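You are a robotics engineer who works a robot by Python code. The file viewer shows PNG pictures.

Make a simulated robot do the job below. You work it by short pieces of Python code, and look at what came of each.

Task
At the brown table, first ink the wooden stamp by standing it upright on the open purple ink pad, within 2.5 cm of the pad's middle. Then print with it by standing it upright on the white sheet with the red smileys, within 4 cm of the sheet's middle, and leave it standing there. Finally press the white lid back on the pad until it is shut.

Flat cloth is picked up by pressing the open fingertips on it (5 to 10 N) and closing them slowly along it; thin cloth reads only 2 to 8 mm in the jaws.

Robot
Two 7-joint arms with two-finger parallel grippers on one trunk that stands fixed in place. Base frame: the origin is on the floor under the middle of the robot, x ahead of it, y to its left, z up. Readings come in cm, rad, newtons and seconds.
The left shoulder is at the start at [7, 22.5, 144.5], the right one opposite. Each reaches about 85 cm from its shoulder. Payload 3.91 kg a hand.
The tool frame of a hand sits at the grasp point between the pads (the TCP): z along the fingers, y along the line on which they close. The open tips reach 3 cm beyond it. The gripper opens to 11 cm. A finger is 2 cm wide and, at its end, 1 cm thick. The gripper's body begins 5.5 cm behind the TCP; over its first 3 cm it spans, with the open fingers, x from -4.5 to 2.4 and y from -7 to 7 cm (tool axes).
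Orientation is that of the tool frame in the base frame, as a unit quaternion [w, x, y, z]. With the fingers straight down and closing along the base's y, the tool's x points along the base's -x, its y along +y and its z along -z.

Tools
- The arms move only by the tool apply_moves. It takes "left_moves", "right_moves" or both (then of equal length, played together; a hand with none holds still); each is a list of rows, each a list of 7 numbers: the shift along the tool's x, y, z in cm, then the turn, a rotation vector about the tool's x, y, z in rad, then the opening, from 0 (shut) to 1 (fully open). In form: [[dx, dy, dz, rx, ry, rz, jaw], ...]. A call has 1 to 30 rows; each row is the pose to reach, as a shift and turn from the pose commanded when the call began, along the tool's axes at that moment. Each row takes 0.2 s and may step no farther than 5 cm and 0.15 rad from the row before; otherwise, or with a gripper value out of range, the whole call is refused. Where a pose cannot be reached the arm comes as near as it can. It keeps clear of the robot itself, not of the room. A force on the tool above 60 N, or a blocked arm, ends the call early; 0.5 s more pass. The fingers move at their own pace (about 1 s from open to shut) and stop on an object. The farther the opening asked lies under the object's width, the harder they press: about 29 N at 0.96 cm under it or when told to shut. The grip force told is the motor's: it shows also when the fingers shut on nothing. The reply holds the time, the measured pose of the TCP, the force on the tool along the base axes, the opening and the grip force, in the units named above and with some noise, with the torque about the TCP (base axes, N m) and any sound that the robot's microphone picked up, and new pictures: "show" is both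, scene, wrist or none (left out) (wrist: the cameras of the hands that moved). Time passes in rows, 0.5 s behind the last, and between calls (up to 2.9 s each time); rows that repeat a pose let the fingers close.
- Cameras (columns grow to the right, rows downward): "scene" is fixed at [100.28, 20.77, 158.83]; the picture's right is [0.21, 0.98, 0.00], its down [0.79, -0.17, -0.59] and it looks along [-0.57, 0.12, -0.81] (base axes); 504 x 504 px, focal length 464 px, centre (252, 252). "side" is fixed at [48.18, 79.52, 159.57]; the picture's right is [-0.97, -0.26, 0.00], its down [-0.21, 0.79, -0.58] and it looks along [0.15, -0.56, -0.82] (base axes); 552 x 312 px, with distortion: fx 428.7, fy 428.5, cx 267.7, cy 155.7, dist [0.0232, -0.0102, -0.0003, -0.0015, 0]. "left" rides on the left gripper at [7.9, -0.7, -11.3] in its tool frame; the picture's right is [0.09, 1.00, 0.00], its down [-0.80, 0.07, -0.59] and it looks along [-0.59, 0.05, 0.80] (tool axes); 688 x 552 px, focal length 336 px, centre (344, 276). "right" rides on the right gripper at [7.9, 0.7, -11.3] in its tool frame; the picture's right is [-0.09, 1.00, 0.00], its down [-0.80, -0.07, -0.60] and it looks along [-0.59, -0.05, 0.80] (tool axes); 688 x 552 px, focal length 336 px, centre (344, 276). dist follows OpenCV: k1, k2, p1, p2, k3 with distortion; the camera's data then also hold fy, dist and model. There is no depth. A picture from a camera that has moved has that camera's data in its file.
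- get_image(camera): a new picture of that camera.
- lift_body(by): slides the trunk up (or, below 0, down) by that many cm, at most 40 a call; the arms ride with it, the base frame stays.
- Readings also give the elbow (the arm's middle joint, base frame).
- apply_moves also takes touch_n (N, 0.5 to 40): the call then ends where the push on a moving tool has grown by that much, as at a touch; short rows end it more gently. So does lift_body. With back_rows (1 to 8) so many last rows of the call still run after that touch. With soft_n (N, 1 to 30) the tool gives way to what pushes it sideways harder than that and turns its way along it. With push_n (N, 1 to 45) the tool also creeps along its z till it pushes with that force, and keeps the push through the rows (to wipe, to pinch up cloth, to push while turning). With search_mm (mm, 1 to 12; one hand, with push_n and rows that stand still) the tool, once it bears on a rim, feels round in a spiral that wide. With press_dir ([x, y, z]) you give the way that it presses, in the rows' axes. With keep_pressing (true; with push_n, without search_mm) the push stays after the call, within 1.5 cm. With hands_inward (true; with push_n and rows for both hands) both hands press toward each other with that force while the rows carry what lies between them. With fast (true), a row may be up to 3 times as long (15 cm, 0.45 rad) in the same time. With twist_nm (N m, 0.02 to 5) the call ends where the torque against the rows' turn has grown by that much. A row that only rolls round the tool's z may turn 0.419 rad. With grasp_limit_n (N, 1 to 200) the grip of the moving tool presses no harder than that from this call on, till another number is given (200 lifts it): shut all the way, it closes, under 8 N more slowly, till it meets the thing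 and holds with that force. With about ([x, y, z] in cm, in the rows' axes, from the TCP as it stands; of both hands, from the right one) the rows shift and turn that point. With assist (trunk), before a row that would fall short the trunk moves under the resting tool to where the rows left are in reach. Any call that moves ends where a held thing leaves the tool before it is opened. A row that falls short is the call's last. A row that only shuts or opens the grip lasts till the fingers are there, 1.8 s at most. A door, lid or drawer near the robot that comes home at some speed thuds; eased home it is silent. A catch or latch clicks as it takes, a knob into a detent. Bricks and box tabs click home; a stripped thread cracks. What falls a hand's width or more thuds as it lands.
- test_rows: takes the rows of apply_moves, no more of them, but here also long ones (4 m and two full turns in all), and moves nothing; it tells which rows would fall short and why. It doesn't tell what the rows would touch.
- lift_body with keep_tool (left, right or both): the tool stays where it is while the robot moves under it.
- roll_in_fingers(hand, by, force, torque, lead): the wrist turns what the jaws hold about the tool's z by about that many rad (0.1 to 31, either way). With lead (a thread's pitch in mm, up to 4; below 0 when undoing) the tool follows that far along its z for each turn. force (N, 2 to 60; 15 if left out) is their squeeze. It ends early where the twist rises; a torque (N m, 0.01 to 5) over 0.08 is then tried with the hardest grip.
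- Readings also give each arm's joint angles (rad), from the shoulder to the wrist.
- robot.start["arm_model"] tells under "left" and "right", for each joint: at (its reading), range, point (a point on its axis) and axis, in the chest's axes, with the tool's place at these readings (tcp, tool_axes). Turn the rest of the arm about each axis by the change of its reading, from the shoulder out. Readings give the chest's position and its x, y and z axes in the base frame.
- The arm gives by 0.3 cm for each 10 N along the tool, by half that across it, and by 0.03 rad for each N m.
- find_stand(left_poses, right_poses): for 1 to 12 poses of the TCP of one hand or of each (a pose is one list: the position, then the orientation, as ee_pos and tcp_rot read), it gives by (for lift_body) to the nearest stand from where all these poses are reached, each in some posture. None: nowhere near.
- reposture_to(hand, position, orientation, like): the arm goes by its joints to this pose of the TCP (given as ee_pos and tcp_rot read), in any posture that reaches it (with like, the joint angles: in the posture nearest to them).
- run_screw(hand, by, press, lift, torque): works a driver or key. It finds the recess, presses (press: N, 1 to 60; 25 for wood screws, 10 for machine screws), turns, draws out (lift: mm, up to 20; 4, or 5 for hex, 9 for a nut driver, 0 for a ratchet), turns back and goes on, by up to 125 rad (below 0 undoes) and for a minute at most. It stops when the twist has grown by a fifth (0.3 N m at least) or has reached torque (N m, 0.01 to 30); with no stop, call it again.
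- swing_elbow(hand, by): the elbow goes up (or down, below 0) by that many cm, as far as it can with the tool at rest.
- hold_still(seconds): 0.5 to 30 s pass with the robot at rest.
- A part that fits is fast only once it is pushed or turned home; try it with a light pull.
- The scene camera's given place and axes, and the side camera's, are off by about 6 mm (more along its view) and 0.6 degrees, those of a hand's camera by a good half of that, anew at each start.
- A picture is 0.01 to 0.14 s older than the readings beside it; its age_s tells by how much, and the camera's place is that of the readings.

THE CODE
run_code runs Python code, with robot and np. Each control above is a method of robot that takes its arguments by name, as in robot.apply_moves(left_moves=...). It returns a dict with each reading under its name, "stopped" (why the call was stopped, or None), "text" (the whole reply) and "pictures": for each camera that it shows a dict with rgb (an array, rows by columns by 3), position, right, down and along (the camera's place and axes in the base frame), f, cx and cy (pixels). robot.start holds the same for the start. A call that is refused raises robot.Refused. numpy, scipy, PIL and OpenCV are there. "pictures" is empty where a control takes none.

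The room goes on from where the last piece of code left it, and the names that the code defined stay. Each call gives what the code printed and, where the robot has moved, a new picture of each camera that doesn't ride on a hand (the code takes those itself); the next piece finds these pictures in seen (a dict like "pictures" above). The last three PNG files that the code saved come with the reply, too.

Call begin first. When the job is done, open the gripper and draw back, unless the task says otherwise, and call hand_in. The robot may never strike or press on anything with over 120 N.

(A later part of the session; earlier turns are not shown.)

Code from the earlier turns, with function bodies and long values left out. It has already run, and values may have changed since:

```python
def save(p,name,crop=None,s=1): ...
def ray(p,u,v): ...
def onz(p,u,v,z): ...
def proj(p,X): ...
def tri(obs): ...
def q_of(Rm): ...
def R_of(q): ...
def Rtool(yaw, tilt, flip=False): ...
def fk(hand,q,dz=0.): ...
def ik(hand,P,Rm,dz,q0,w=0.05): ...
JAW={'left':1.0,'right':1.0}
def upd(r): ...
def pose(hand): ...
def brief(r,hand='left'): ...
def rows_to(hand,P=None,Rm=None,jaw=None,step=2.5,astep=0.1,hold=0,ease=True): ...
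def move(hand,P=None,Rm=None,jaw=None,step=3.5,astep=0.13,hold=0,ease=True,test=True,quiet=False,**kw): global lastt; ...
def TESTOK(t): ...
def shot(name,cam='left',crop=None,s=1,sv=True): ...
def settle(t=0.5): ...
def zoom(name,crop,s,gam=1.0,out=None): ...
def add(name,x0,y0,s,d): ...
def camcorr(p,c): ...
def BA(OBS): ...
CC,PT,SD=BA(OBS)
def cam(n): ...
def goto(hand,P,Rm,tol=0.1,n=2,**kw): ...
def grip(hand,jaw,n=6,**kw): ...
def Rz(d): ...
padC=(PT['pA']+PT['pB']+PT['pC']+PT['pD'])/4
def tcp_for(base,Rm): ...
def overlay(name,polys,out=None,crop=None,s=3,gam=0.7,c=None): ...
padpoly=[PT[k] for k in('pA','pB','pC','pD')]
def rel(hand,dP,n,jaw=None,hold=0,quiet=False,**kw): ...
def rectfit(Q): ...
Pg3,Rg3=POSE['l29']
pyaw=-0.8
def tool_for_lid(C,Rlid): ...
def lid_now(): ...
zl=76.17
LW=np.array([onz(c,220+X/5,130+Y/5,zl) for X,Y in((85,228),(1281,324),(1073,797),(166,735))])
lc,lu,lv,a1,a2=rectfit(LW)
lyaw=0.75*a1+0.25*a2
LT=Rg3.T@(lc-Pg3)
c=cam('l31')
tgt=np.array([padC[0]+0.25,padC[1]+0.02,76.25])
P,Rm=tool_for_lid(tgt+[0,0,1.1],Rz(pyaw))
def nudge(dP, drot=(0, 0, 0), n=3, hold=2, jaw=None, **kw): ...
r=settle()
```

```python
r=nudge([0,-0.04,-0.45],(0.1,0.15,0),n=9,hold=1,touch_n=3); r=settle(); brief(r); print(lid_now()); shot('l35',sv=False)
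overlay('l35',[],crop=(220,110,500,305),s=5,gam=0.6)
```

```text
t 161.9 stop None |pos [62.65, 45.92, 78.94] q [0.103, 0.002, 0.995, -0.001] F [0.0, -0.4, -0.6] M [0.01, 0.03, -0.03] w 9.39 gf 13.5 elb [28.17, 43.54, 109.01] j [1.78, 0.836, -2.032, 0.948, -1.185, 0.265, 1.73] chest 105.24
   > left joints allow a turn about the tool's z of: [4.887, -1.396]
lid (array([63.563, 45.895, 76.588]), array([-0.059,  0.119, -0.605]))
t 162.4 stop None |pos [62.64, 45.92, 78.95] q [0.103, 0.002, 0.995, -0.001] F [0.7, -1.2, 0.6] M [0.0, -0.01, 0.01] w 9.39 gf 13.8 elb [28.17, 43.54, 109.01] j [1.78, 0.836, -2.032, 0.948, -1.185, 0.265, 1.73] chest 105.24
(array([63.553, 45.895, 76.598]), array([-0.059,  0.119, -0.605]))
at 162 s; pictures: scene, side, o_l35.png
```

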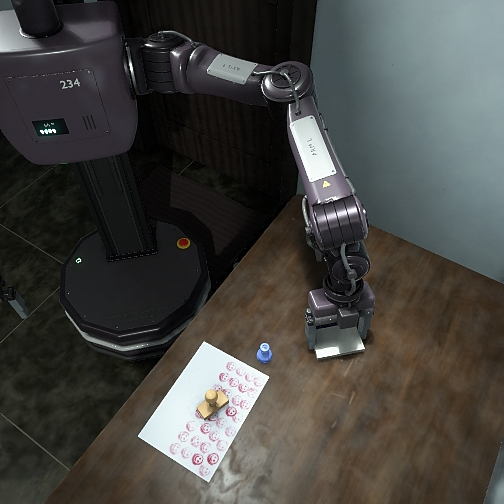

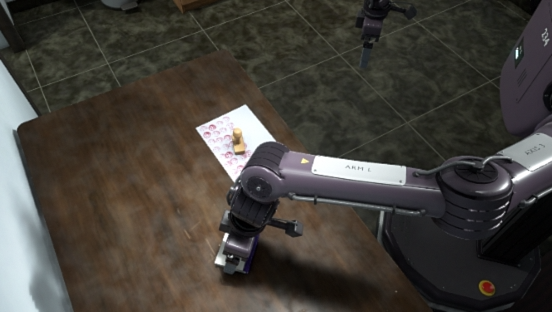

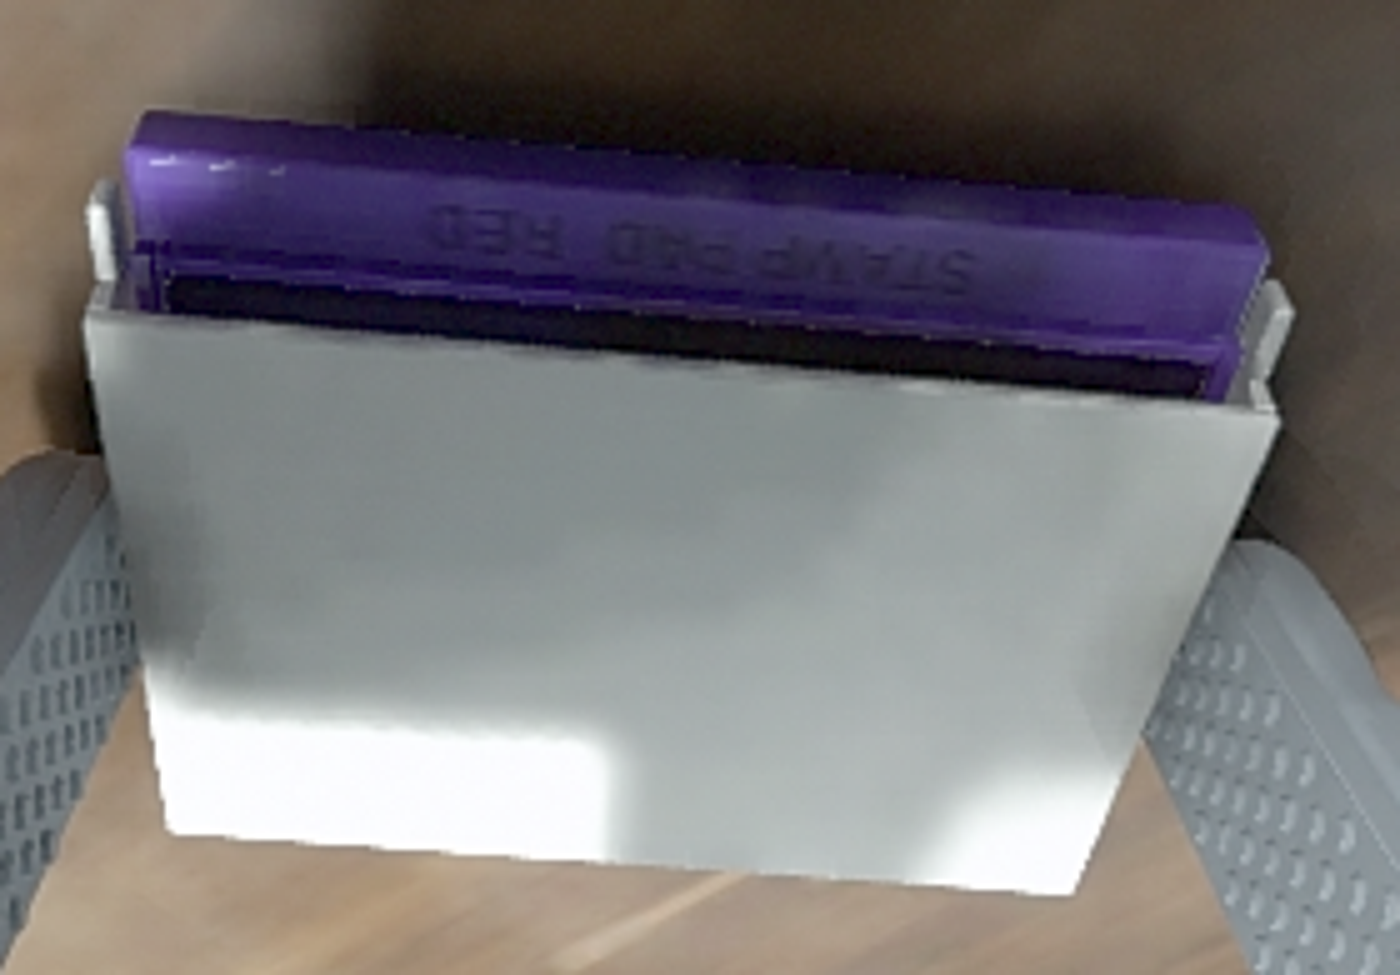

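```python
def padrear(n,pts):
    c=cam(n); return [onz(c,220+X/5,110+Y/5,75.78) for X,Y in pts]
print('before',padrear('l35',[(123,154),(1269,249)]))
r=nudge([-0.42,0,0],n=7,hold=2,touch_n=4); r=settle(); print(lid_now()); shot('l36',sv=False)
overlay('l36',[],crop=(220,110,500,305),s=5,gam=0.6)
```

```text
before [array([59.678, 41.263, 75.78 ]), array([59.697, 50.255, 75.78 ])]
t 164.4 stop None |pos [62.17, 45.85, 78.9] q [0.103, 0.002, 0.995, -0.001] F [-0.2, -0.3, -0.6] M [0.05, 0.01, -0.01] w 9.39 gf 14.4 elb [27.51, 43.85, 109.2] j [1.784, 0.857, -2.028, 0.977, -1.187, 0.251, 1.735] chest 105.24
   > left joints allow a turn about the tool's z of: [4.887, -1.396]
lid (array([63.083, 45.825, 76.548]), array([-0.059,  0.119, -0.605]))
(array([63.083, 45.825, 76.548]), array([-0.059,  0.119, -0.605]))
at 165 s; pictures: scene, side, o_l36.png
```

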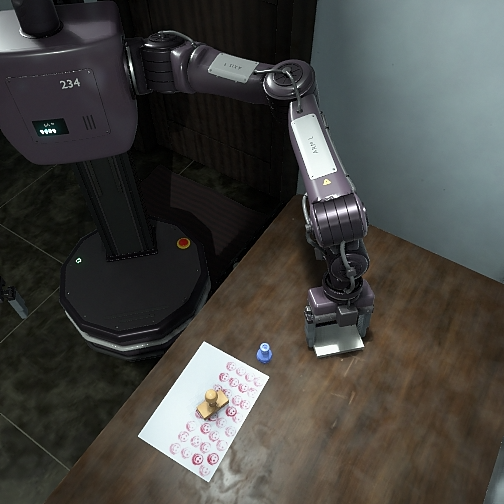

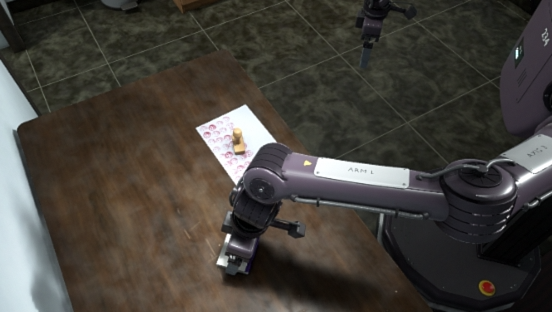

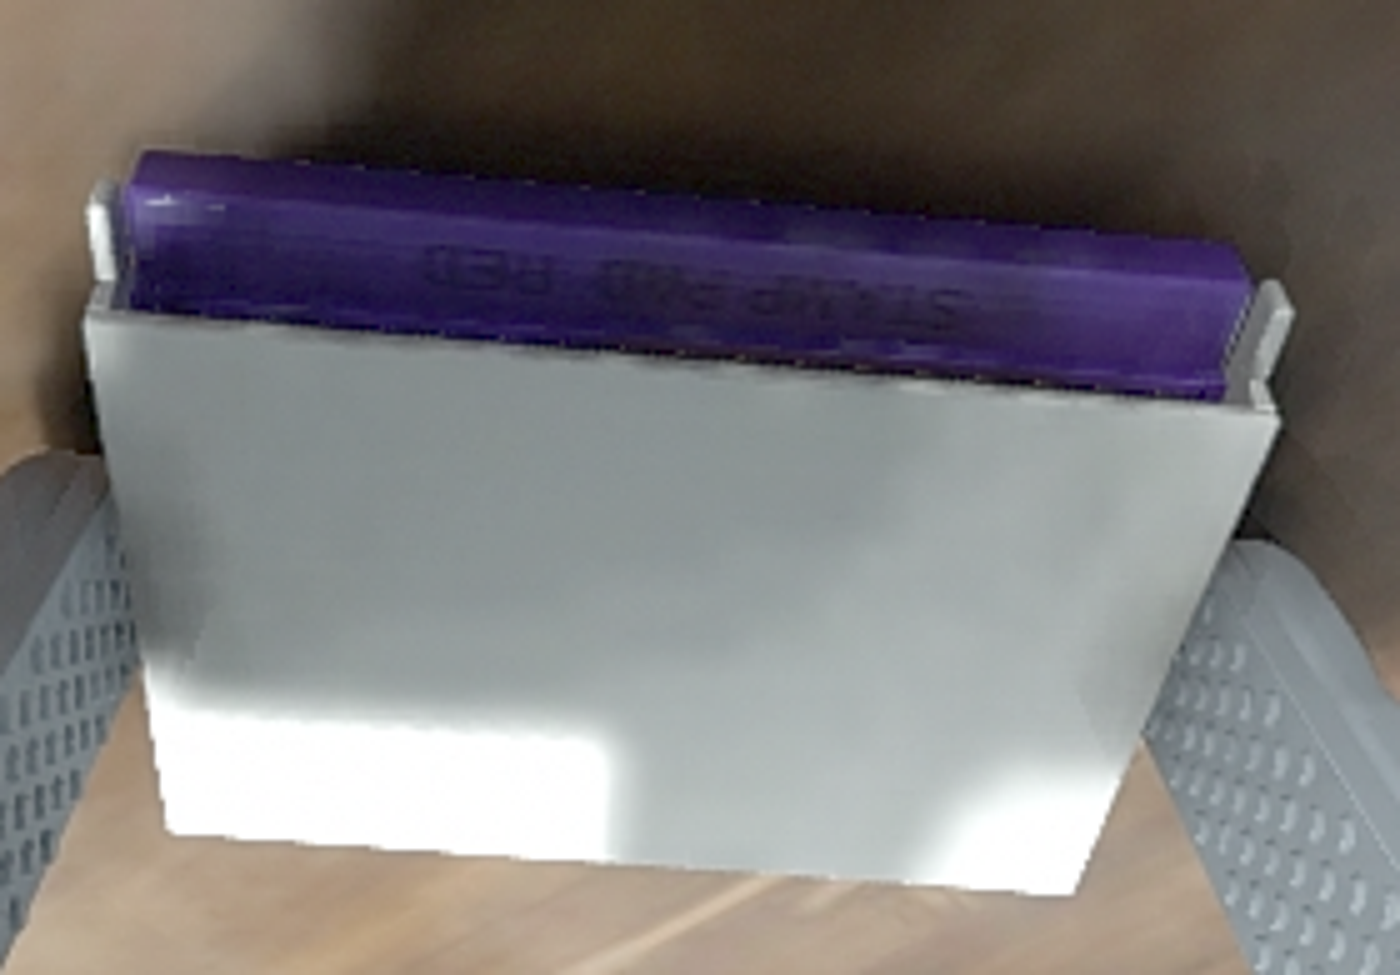

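```python
print('now',padrear('l36',[(125,195),(1254,281)]))
r=nudge([-0.2,0,0],n=4,hold=2,touch_n=4); r=settle(); print(lid_now()); shot('l37',sv=False)
overlay('l37',[],crop=(220,110,500,305),s=5,gam=0.6)
```

```text
now [array([59.355, 41.32 , 75.78 ]), array([59.31, 50.24, 75.78])]
t 166.3 stop None |pos [61.94, 45.82, 78.82] q [0.103, 0.002, 0.995, -0.001] F [-0.4, -0.3, -0.3] M [0.0, 0.01, -0.01] w 9.39 gf 13.5 elb [27.45, 44.44, 109.17] j [1.785, 0.866, -2.025, 0.993, -1.187, 0.244, 1.74] chest 105.24
   > left joints allow a turn about the tool's z of: [4.887, -1.396]
lid (array([62.853, 45.795, 76.468]), array([-0.059,  0.119, -0.605]))
(array([62.853, 45.805, 76.468]), array([-0.059,  0.119, -0.605]))
at 167 s; pictures: scene, side, o_l37.png
```

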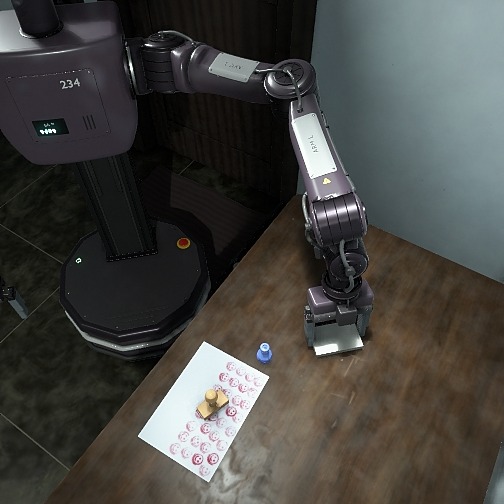

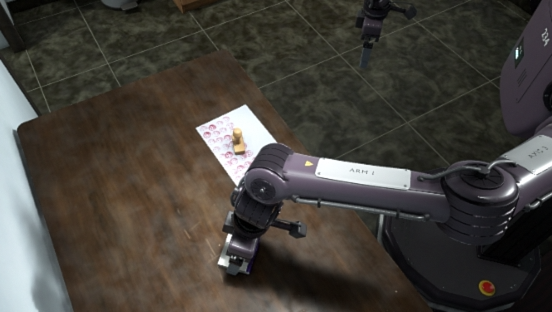

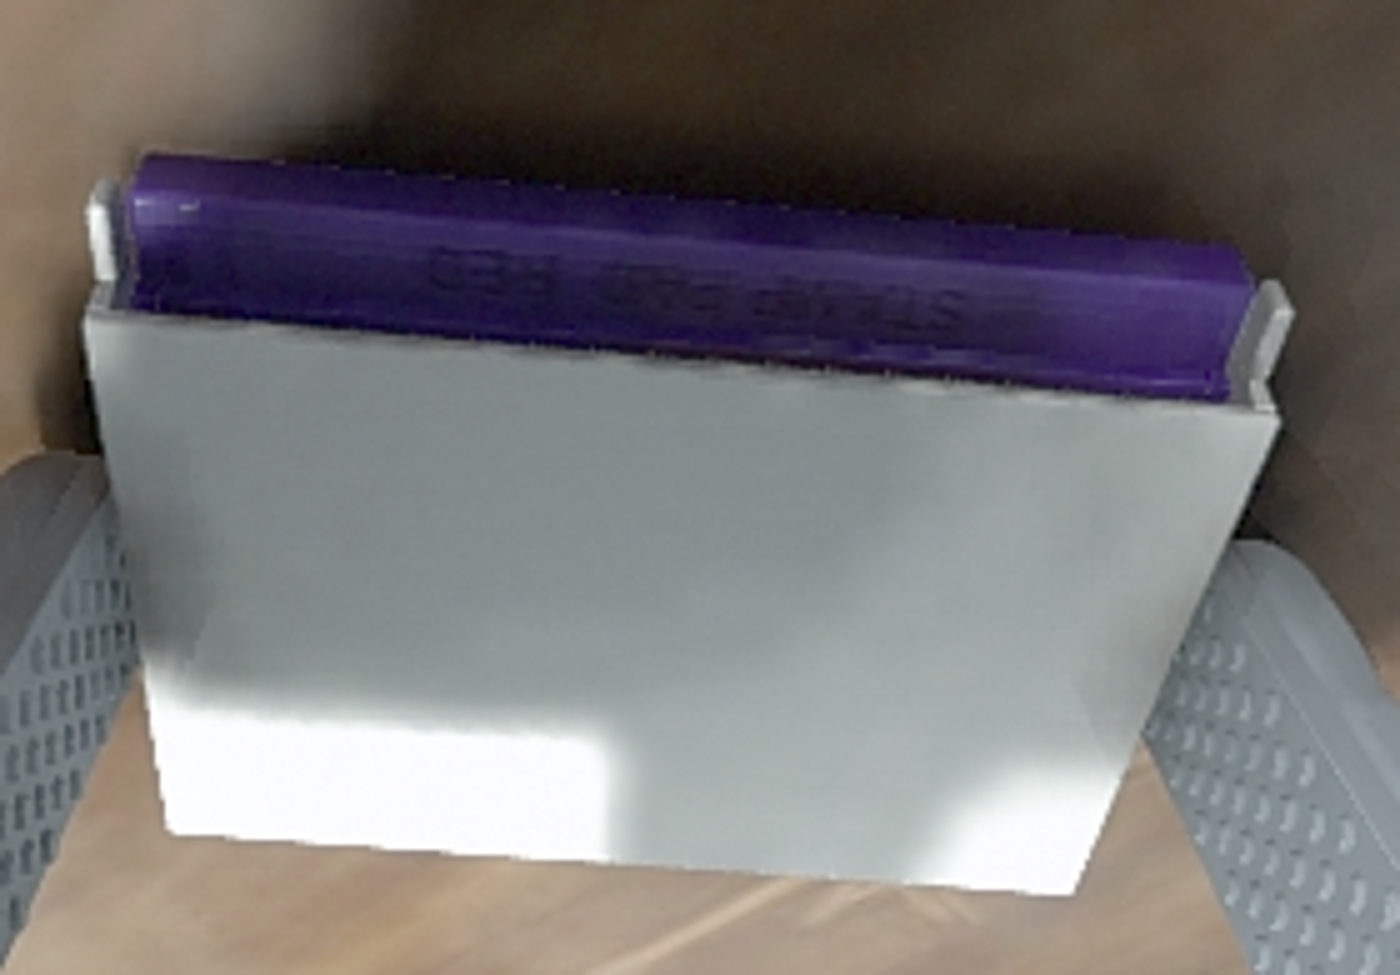

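```python
r=nudge([0.04,0,-0.6],n=12,hold=1,touch_n=7); r=settle(); brief(r); print(lid_now()); shot('l38',sv=False)
overlay('l38',[],crop=(220,110,500,305),s=5,gam=0.6)
```

```text
t 169.6 stop None |pos [61.92, 45.86, 78.48] q [0.103, 0.002, 0.995, -0.002] F [0.6, -0.2, 2.8] M [-0.03, 0.0, 0.03] w 9.39 gf 13.8 elb [27.61, 44.27, 108.83] j [1.777, 0.866, -2.023, 0.99, -1.18, 0.244, 1.74] chest 105.25
   > left joints allow a turn about the tool's z of: [4.887, -1.396]
lid (array([62.833, 45.83 , 76.128]), array([-0.173,  0.118, -0.617]))
t 170.1 stop None |pos [61.93, 45.86, 78.48] q [0.103, 0.002, 0.995, -0.002] F [0.2, 0.4, 2.9] M [-0.01, -0.01, 0.01] w 9.39 gf 13.8 elb [27.6, 44.11, 108.56] j [1.777, 0.866, -2.023, 0.99, -1.18, 0.244, 1.74] chest 105.25
(array([62.843, 45.83 , 76.128]), array([-0.173,  0.118, -0.617]))
at 170 s; pictures: scene, side, o_l38.png
```

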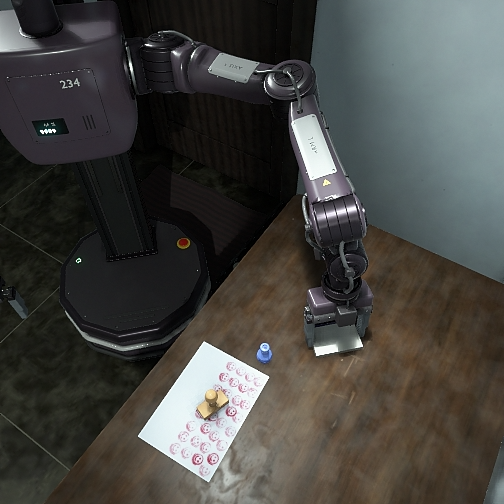

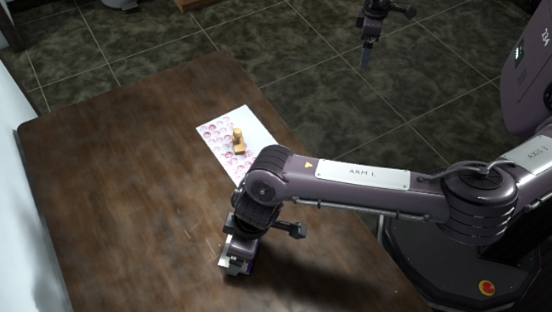

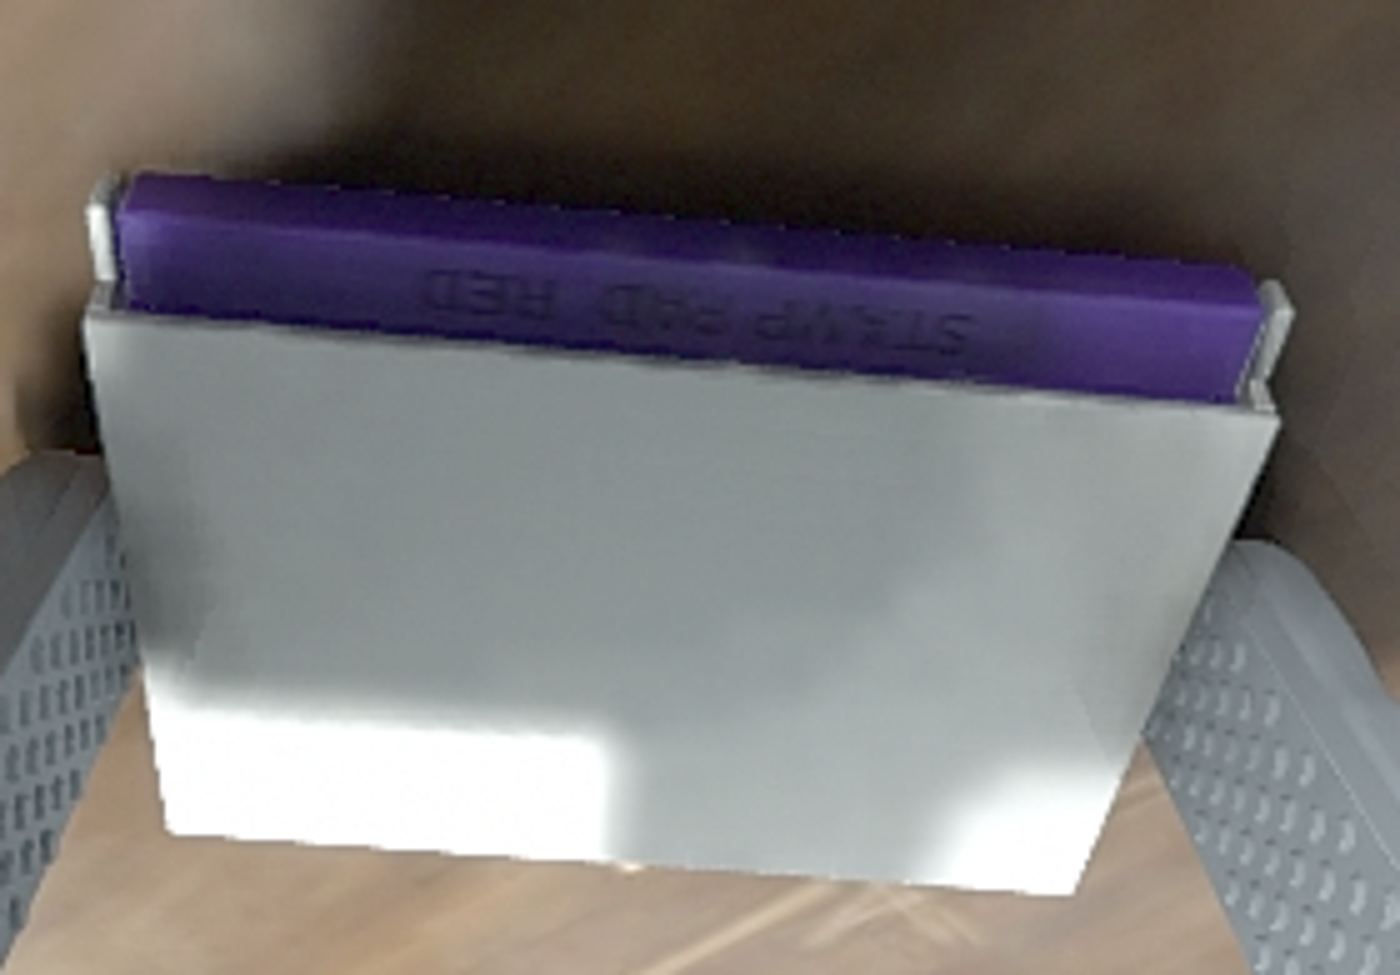

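```python
Lc,_=lid_now()
r=grip('left',1.0,n=8)
r=rel('left',[0,0,4],10,hold=1); settle(); shot('l39',sv=False)
zoom('l39',(220,60,500,280),5,0.6)
```

```text
t 173.1 stop None |pos [61.95, 45.82, 78.38] q [0.103, 0.002, 0.995, 0.001] F [0.9, -0.4, -0.4] M [-0.05, -0.01, -0.02] w 10.95 gf 0.1 elb [27.36, 44.63, 108.68] j [1.775, 0.871, -2.021, 0.998, -1.176, 0.236, 1.742] chest 105.24
   > left joints allow a turn about the tool's z of: [4.887, -1.396]
   > heard: snap
t 175.4 stop None |pos [62.01, 45.89, 82.32] q [0.103, 0.002, 0.995, 0.001] F [-0.4, -0.5, -0.2] M [-0.02, 0.0, -0.01] w 10.95 gf 0.1 elb [27.44, 44.12, 110.12] j [1.847, 0.864, -2.005, 0.984, -1.265, 0.244, 1.716] chest 105.24
   > left joints allow a turn about the tool's z of: [4.887, -1.396]
at 176 s; pictures: scene, side, z_l39.png
```

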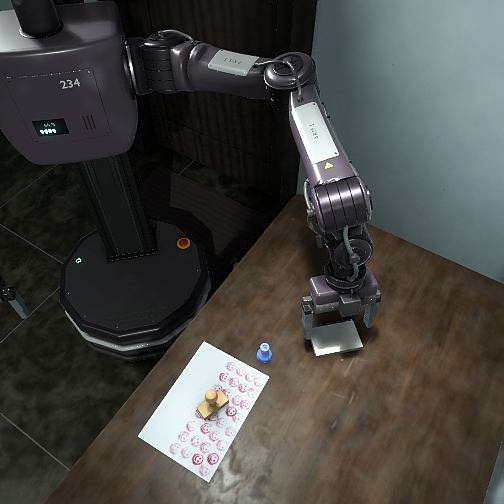

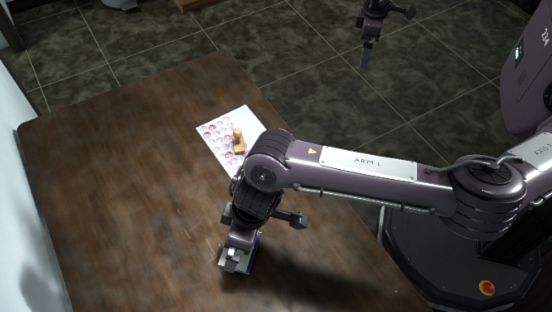

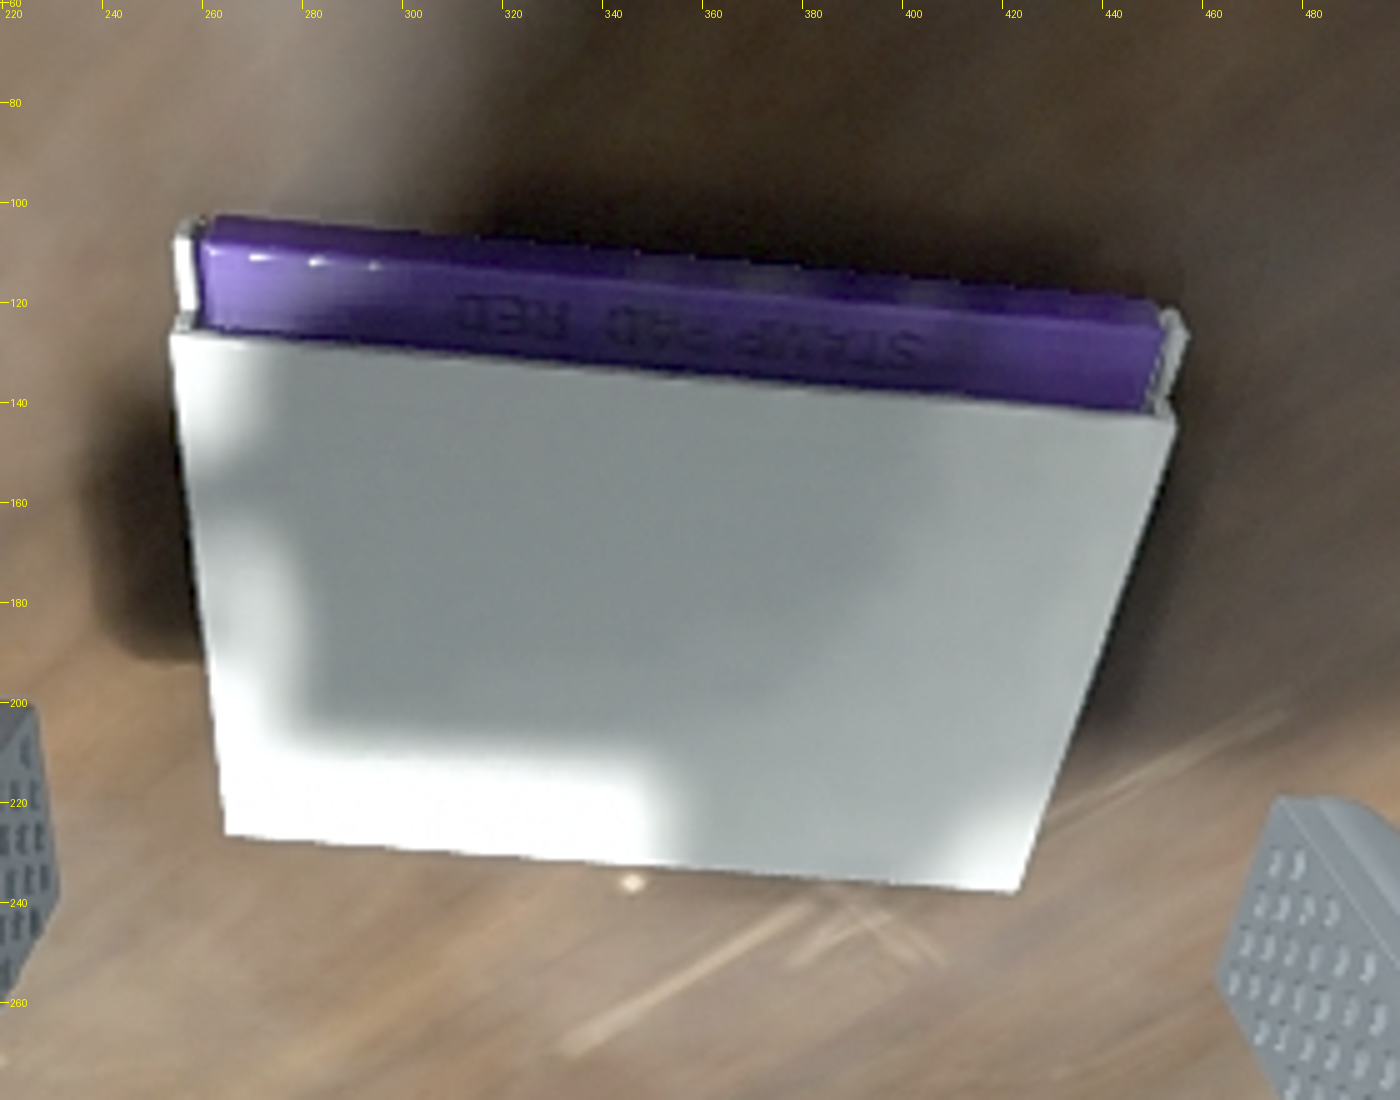

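```python
c=cam('l39'); print(rectfit(np.array([onz(c,220+X/5,60+Y/5,76.13) for X,Y in((169,336),(1178,426),(1019,893),(224,834))])))
r=grip('left',0.0,n=6)
P,Rm=pose('left')
Pp=np.array([Lc[0]-0.2,Lc[1],76.15])-Rm@np.array([1,0,3.0]); print(Pp)
r=goto('left',Pp+[0,0,0.8],Rm,step=1,n=1,touch_n=4)
r=rel('left',[0,0,-1.2],12,touch_n=3)
P1,_=pose('left')
r=rel('left',[0,0,-0.9],12,touch_n=14)
r=settle(1.0); brief(r); shot('l40')
```

```text
(array([62.812, 45.611, 76.13 ]), np.float64(5.967810103579978), np.float64(9.557013674462253), np.float64(-0.4449288133958049), np.float64(-0.3984165434826475))
t 181.5 stop None |pos [62.01, 45.85, 82.31] q [0.104, 0.003, 0.995, 0.001] F [0.1, 0.5, -1.3] M [0.0, 0.0, -0.02] w 0.0 gf 19.8 elb [27.17, 44.09, 110.12] j [1.843, 0.864, -1.998, 0.984, -1.269, 0.239, 1.714] chest 105.24
   > left joints allow a turn about the tool's z of: [4.887, -1.396]
[63.001 45.82  79.292]
t 184.2 stop None |pos [62.95, 45.78, 80.16] q [0.104, 0.003, 0.995, 0.001] F [0.1, -1.0, 0.1] M [-0.02, 0.0, 0.0] w 0.0 gf 20.0 elb [28.38, 43.45, 109.34] j [1.78, 0.824, -1.997, 0.92, -1.223, 0.251, 1.703] chest 105.24
   > left joints allow a turn about the tool's z of: [4.887, -1.396]
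t 186.7 stop stopped in row 10 (left hand): the force on the tool changed by as much as was asked; the commanded pose now lies on the row's line, as far along as the tool got |pos [63.11, 45.77, 79.35] q [0.104, 0.003, 0.995, 0.001] F [-0.6, 0.5, 0.6] M [0.06, 0.03, 0.0] w 0.0 gf 20.0 elb [28.33, 43.24, 108.46] j [1.763, 0.815, -1.995, 0.902, -1.21, 0.253, 1.702] chest 105.24
   > left joints allow a turn about the tool's z of: [4.887, -1.396]
   > stopped in row 10 (left hand): the force on the tool changed by as much as was asked; the commanded pose now lies on the row's line, as far along as the tool got
t 189.6 stop stopped in row 12 (left hand): the force on the tool changed by as much as was asked; the commanded pose now lies on the row's line, as far along as the tool got |pos [63.13, 45.82, 79.35] q [0.107, 0.003, 0.994, 0.001] F [0.5, -0.1, 2.4] M [-0.01, -0.02, -0.02] w 0.0 gf 19.5 elb [28.35, 43.06, 108.49] j [1.759, 0.82, -1.988, 0.908, -1.206, 0.246, 1.702] chest 105.23
   > left joints allow a turn about the tool's z of: [4.887, -1.396]
   > stopped in row 12 (left hand): the force on the tool changed by as much as was asked; the commanded pose now lies on the row's line, as far along as the tool got
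t 190.6 stop None |pos [63.09, 45.82, 79.35] q [0.107, 0.003, 0.994, 0.001] F [0.5, 0.3, 2.2] M [-0.03, -0.03, -0.01] w 0.0 gf 20.0 elb [28.35, 43.15, 108.78] j [1.759, 0.824, -1.986, 0.913, -1.206, 0.243, 1.703] chest 105.25
at 191 s; pictures: scene, side, l40.png
```

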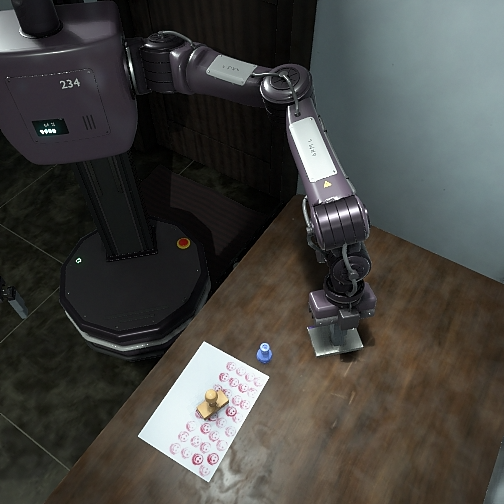

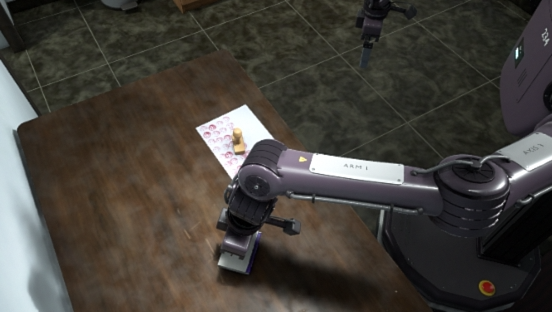

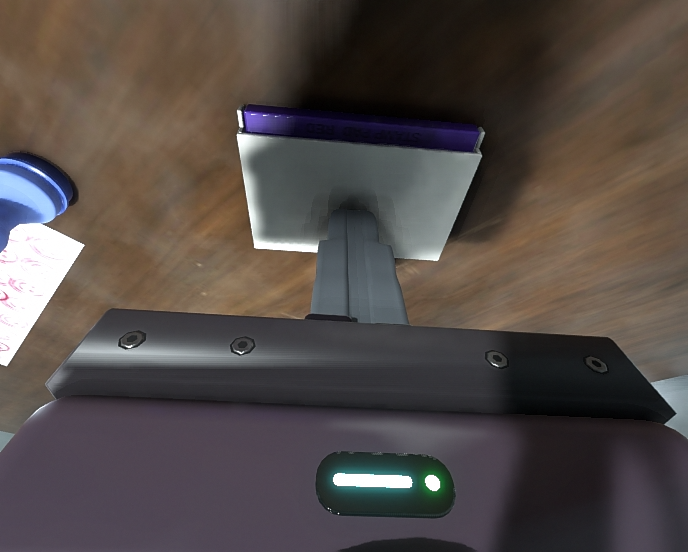

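```python
P,Rm=pose('left')
pd=[float(x) for x in Rm.T@np.array([0,0,-1.0])]
r=upd(robot.apply_moves(left_moves=[[0,0,0,0,0,0,0.0]]*10,push_n=20,press_dir=pd)); brief(r)
r=rel('left',[0,0,3.5],10,hold=1); settle(); shot('l41')
```

```text
t 192.8 stop None |pos [63.11, 45.78, 79.3] q [0.107, 0.002, 0.994, 0.004] F [-2.2, 3.4, 19.5] M [0.13, 0.15, -0.04] w 0.0 gf 19.3 elb [28.93, 42.87, 108.16] j [1.749, 0.81, -1.984, 0.888, -1.204, 0.246, 1.698] chest 105.26
   > left joints allow a turn about the tool's z of: [4.887, -1.396]
t 195.6 stop None |pos [63.15, 46.05, 81.69] q [0.104, 0.002, 0.995, 0.002] F [0.0, 0.4, -0.4] M [0.0, 0.04, 0.01] w 0.0 gf 19.9 elb [28.67, 43.21, 109.54] j [1.798, 0.813, -1.974, 0.888, -1.267, 0.248, 1.679] chest 105.24
   > left joints allow a turn about the tool's z of: [4.887, -1.396]
at 196 s; pictures: scene, side, l41.png
```

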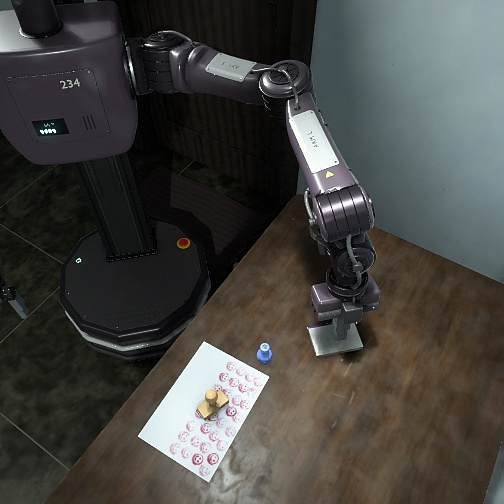

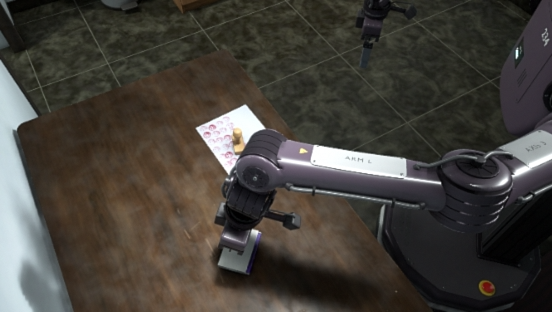

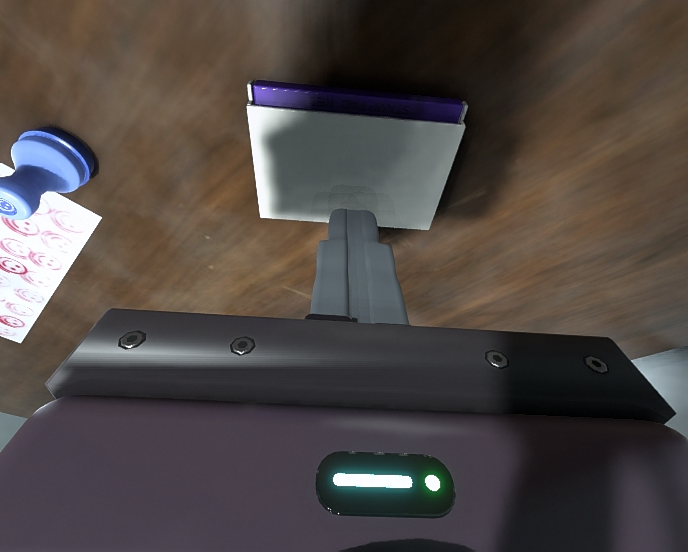

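```python
r=grip('left',1.0,n=6)
P,Rm=tool_for_lid([62.8,45.72,76.2],Rz(-0.5))
r=goto('left',P+[0,0,1.8],Rm,step=1,n=1)
r=goto('left',P,Rm,step=0.4,n=1,touch_n=3)
if not r['stopped']:
    r=grip('left',0.78,n=10,grasp_limit_n=12); settle(); shot('l42',sv=False); print(lid_now())
    r=rel('left',[0,0,0.6],6,hold=2,touch_n=5); r=settle(); brief(r); shot('l43',sv=False); print(lid_now())
    zoom('l42',(220,120,500,305),4,0.6); zoom('l43',(220,120,500,305),4,0.6)
```

```text
t 199.3 stop None |pos [63.18, 46.05, 81.72] q [0.105, 0.001, 0.995, -0.001] F [0.3, -0.4, 0.3] M [-0.02, 0.0, -0.01] w 11.01 gf 0.0 elb [28.34, 42.98, 109.67] j [1.798, 0.815, -1.97, 0.887, -1.265, 0.253, 1.676] chest 105.24
   > left joints allow a turn about the tool's z of: [4.887, -1.396]
t 201.7 stop None |pos [61.97, 45.75, 80.43] q [0.101, 0.003, 0.995, 0.004] F [-0.9, -0.4, 0.5] M [-0.03, 0.01, -0.02] w 11.01 gf 0.0 elb [27.57, 44.17, 108.75] j [1.782, 0.864, -1.957, 0.976, -1.253, 0.206, 1.71] chest 105.24
   > left joints allow a turn about the tool's z of: [4.887, -1.396]
t 204.1 stop None |pos [61.91, 45.69, 78.62] q [0.104, 0.002, 0.995, -0.002] F [-0.2, 0.9, 0.6] M [0.01, 0.0, -0.01] w 11.01 gf 0.1 elb [27.58, 44.21, 108.17] j [1.742, 0.88, -1.944, 0.988, -1.211, 0.201, 1.716] chest 105.24
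t 207.4 stop None |pos [61.91, 45.7, 78.45] q [0.106, 0.003, 0.994, -0.003] F [-0.8, -1.1, 0.1] M [-0.01, -0.03, -0.02] w 9.4 gf 10.9 elb [27.13, 44.65, 107.81] j [1.74, 0.888, -1.941, 1.0, -1.206, 0.194, 1.717] chest 105.24
   > left joints allow a turn about the tool's z of: [4.887, -1.396]
(array([62.848, 45.669, 76.104]), array([-0.158, -0.236, -0.73 ]))
t 209.7 stop None |pos [61.92, 45.66, 79.14] q [0.106, 0.003, 0.994, -0.002] F [-0.1, 0.5, -0.4] M [-0.02, 0.03, -0.05] w 9.4 gf 11.3 elb [27.4, 44.55, 108.48] j [1.752, 0.885, -1.939, 0.997, -1.222, 0.194, 1.716] chest 105.24
   > left joints allow a turn about the tool's z of: [4.887, -1.396]
t 210.2 stop None |pos [61.92, 45.66, 79.13] q [0.106, 0.003, 0.994, -0.002] F [-1.4, -0.1, -0.3] M [0.04, 0.02, 0.02] w 9.4 gf 11.4 elb [27.4, 44.55, 108.48] j [1.752, 0.885, -1.939, 0.997, -1.222, 0.194, 1.716] chest 105.24
(array([62.848, 45.629, 76.784]), array([-0.158, -0.236, -0.73 ]))
at 210 s; pictures: scene, side, z_l42.png, z_l43.png
```

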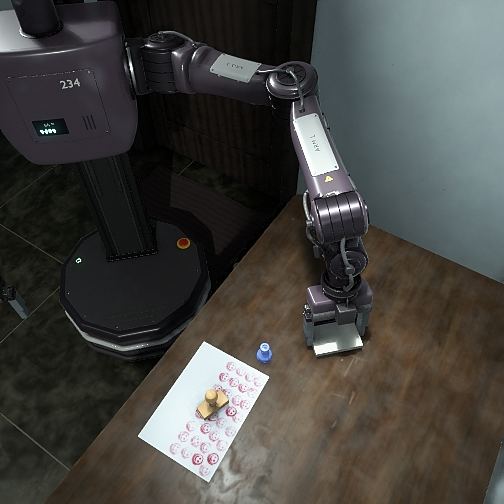

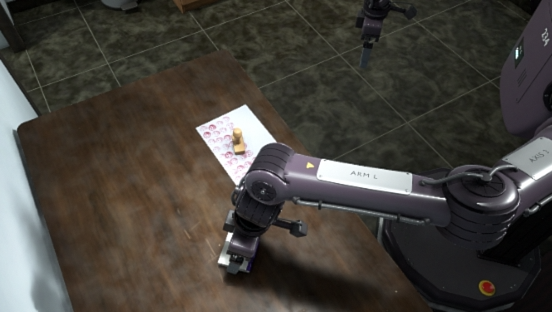

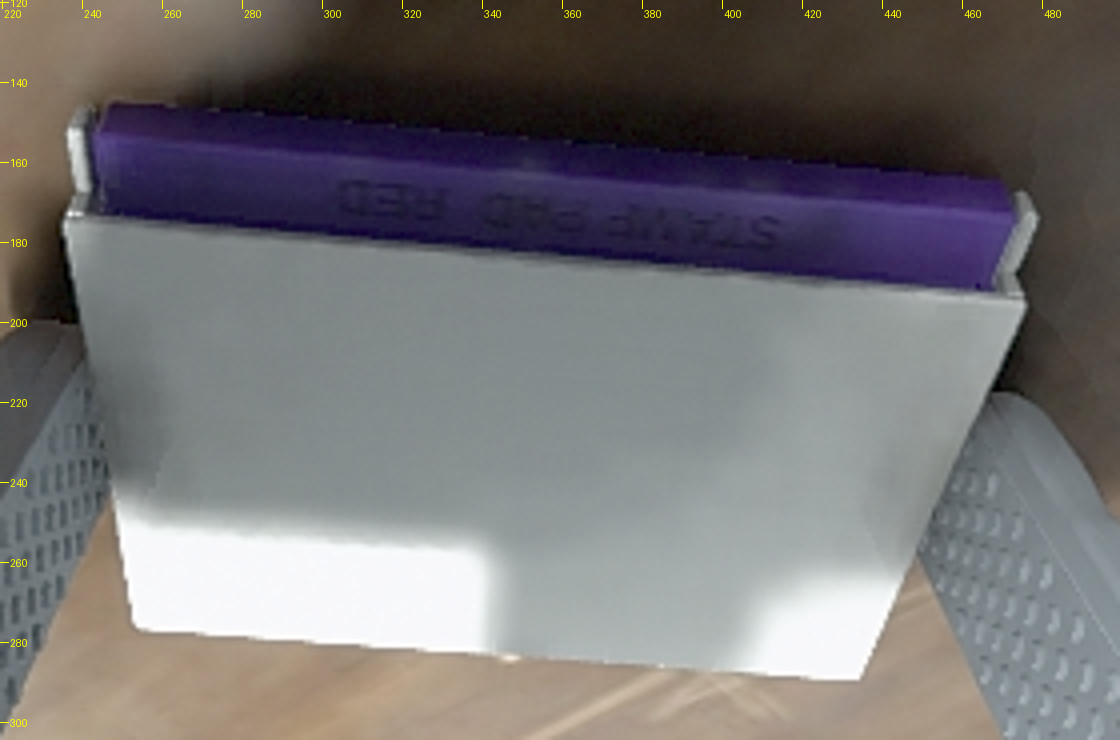

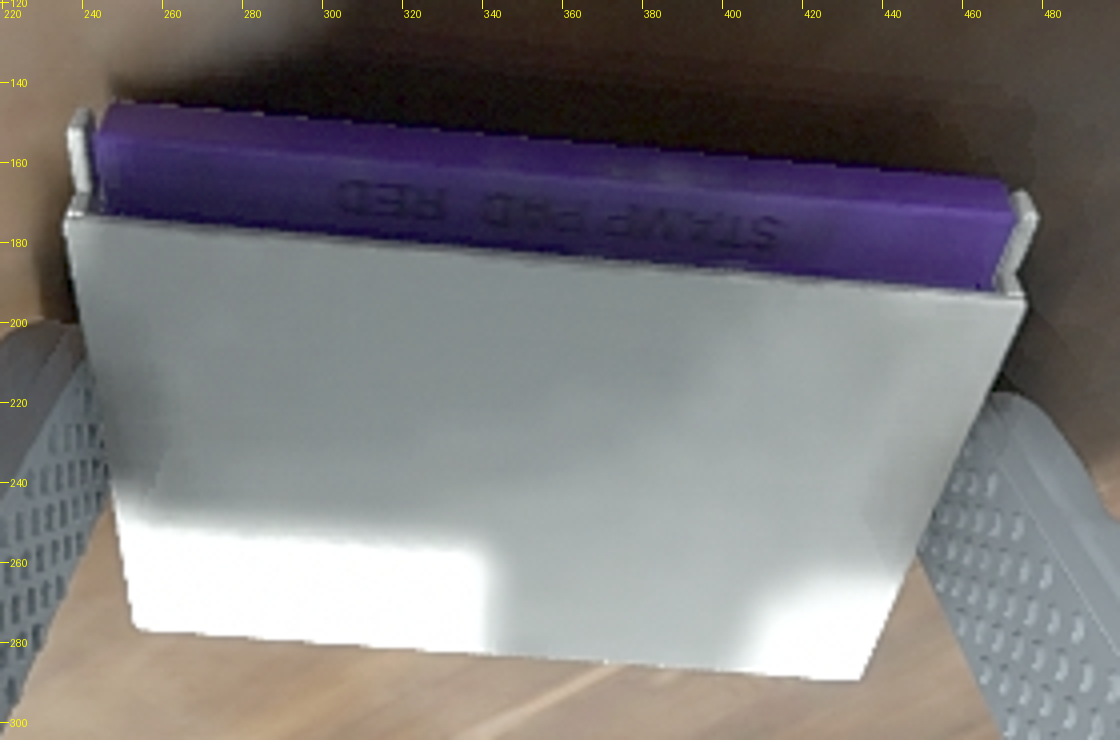

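```python
c=cam('l2'); a=onz(c,292,238.5,75.78); print('first place of strip corner',a,'later',PT['pF'])
c1=cam('l1'); o=(onz(c1,345,281,76.04)+onz(c1,254,271,76.04))/2; print(o,(PT['pC']+PT['pD'])/2)
shift=((a-PT['pF'])+(o-(PT['pC']+PT['pD'])/2))/2; shift[2]=0; print('shift',shift,np.linalg.norm(shift))
goal=np.array([padC[0]+0.1,padC[1],0])+shift/2
Lc,_=lid_now(); d=goal-Lc; d[2]=0.2; print(d)
r=rel('left',d,12,hold=1,touch_n=4)
r=rel('left',[0,0,-1.3],16,touch_n=2.5); print(lid_now())
r=settle(); brief(r); shot('l44')
```

```text
first place of strip corner [54.535 45.9   75.78 ] later [59.721 50.21  75.755]
[61.059 40.971 76.04 ] [66.014 45.646 76.075]
shift [-5.071 -4.493  0.   ] 6.774719887802625
[-2.089 -2.182  0.2  ]
t 213.0 stop None |pos [59.83, 43.6, 79.19] q [0.106, 0.003, 0.994, -0.002] F [-0.2, -0.6, 0.4] M [0.03, 0.0, 0.0] w 9.4 gf 11.2 elb [25.46, 46.06, 108.42] j [1.766, 0.969, -1.902, 1.187, -1.239, 0.12, 1.805] chest 105.24
   > left joints allow a turn about the tool's z of: [5.061, -1.222]
t 216.3 stop stopped in row 14 (left hand): the force on the tool changed by as much as was asked; the commanded pose now lies on the row's line, as far along as the tool got |pos [59.78, 43.43, 78.36] q [0.106, 0.003, 0.994, -0.003] F [0.1, 0.6, 0.4] M [-0.05, 0.0, 0.02] w 9.4 gf 10.9 elb [25.67, 46.12, 108.4] j [1.789, 0.962, -1.962, 1.196, -1.204, 0.145, 1.826] chest 105.02
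   > left joints allow a turn about the tool's z of: [5.061, -1.222]
   > stopped in row 14 (left hand): the force on the tool changed by as much as was asked; the commanded pose now lies on the row's line, as far along as the tool got
(array([60.708, 43.394, 76.014]), array([-0.272, -0.237, -0.742]))
t 216.8 stop None |pos [59.78, 43.43, 78.37] q [0.106, 0.003, 0.994, -0.003] F [-0.2, -0.2, 0.2] M [-0.06, -0.01, 0.01] w 9.4 gf 11.0 elb [25.67, 46.12, 108.4] j [1.789, 0.962, -1.962, 1.196, -1.204, 0.145, 1.826] chest 105.02
at 217 s; pictures: scene, side, l44.png
```

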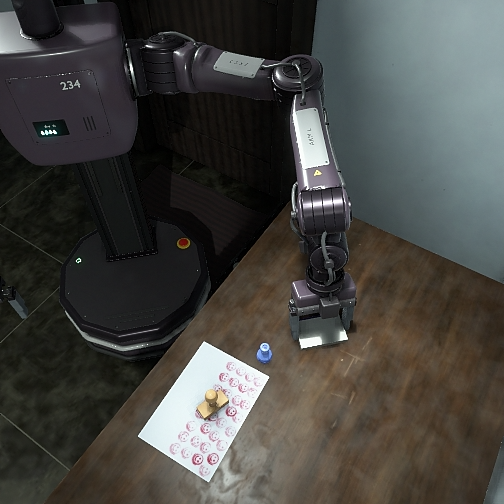

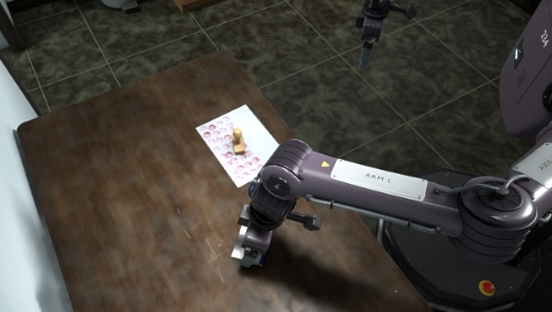

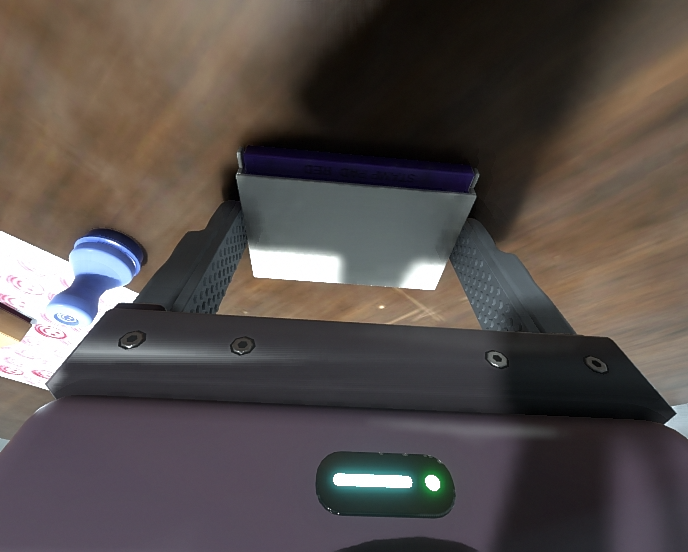

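```python
r=grip('left',1.0,n=8)
r=rel('left',[0,0,6],10,hold=1); settle(); shot('l45',sv=False)
r=move('left',[54,38,93],Rtool(-25,22),step=2.5); r=settle(2); brief(r); shot('l46')
zoom('l45',(220,40,500,260),4,0.6)
shot('s46','scene',crop=(120,270,400,500),s=4)
```

```text
t 219.7 stop None |pos [59.76, 43.49, 78.32] q [0.104, -0.001, 0.995, -0.002] F [-0.3, -0.2, 0.9] M [-0.01, -0.03, -0.05] w 10.99 gf 0.0 elb [25.51, 45.82, 107.96] j [1.787, 0.955, -1.96, 1.185, -1.211, 0.148, 1.827] chest 105.02
   > left joints allow a turn about the tool's z of: [5.061, -1.222]
t 222.3 stop None |pos [59.92, 43.54, 84.53] q [0.104, -0.001, 0.995, -0.002] F [-0.7, -0.4, 0.5] M [0.03, 0.03, 0.05] w 10.99 gf 0.1 elb [25.64, 45.87, 110.95] j [1.908, 0.944, -1.962, 1.176, -1.33, 0.182, 1.81] chest 105.34
   > left joints allow a turn about the tool's z of: [4.887, -1.222]
t 224.7 stop None |pos [53.85, 38.01, 93.01] q [0.186, 0.213, 0.958, -0.041] F [0.5, 0.1, 0.0] M [0.04, -0.02, 0.02] w 10.99 gf 0.1 elb [17.26, 49.96, 111.44] j [2.194, 1.213, -1.95, 1.642, -1.374, 0.227, 1.588] chest 105.13
   > left joints allow a turn about the tool's z of: [4.712, -1.396]
t 226.7 stop None |pos [53.86, 38.0, 93.0] q [0.185, 0.214, 0.958, -0.041] F [-0.9, 0.2, -0.4] M [-0.01, 0.02, 0.0] w 10.99 gf 0.0 elb [17.26, 49.96, 111.44] j [2.194, 1.211, -1.95, 1.641, -1.374, 0.229, 1.588] chest 105.13
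at 227 s; pictures: scene, side, l46.png, z_l45.png, s46.png
```

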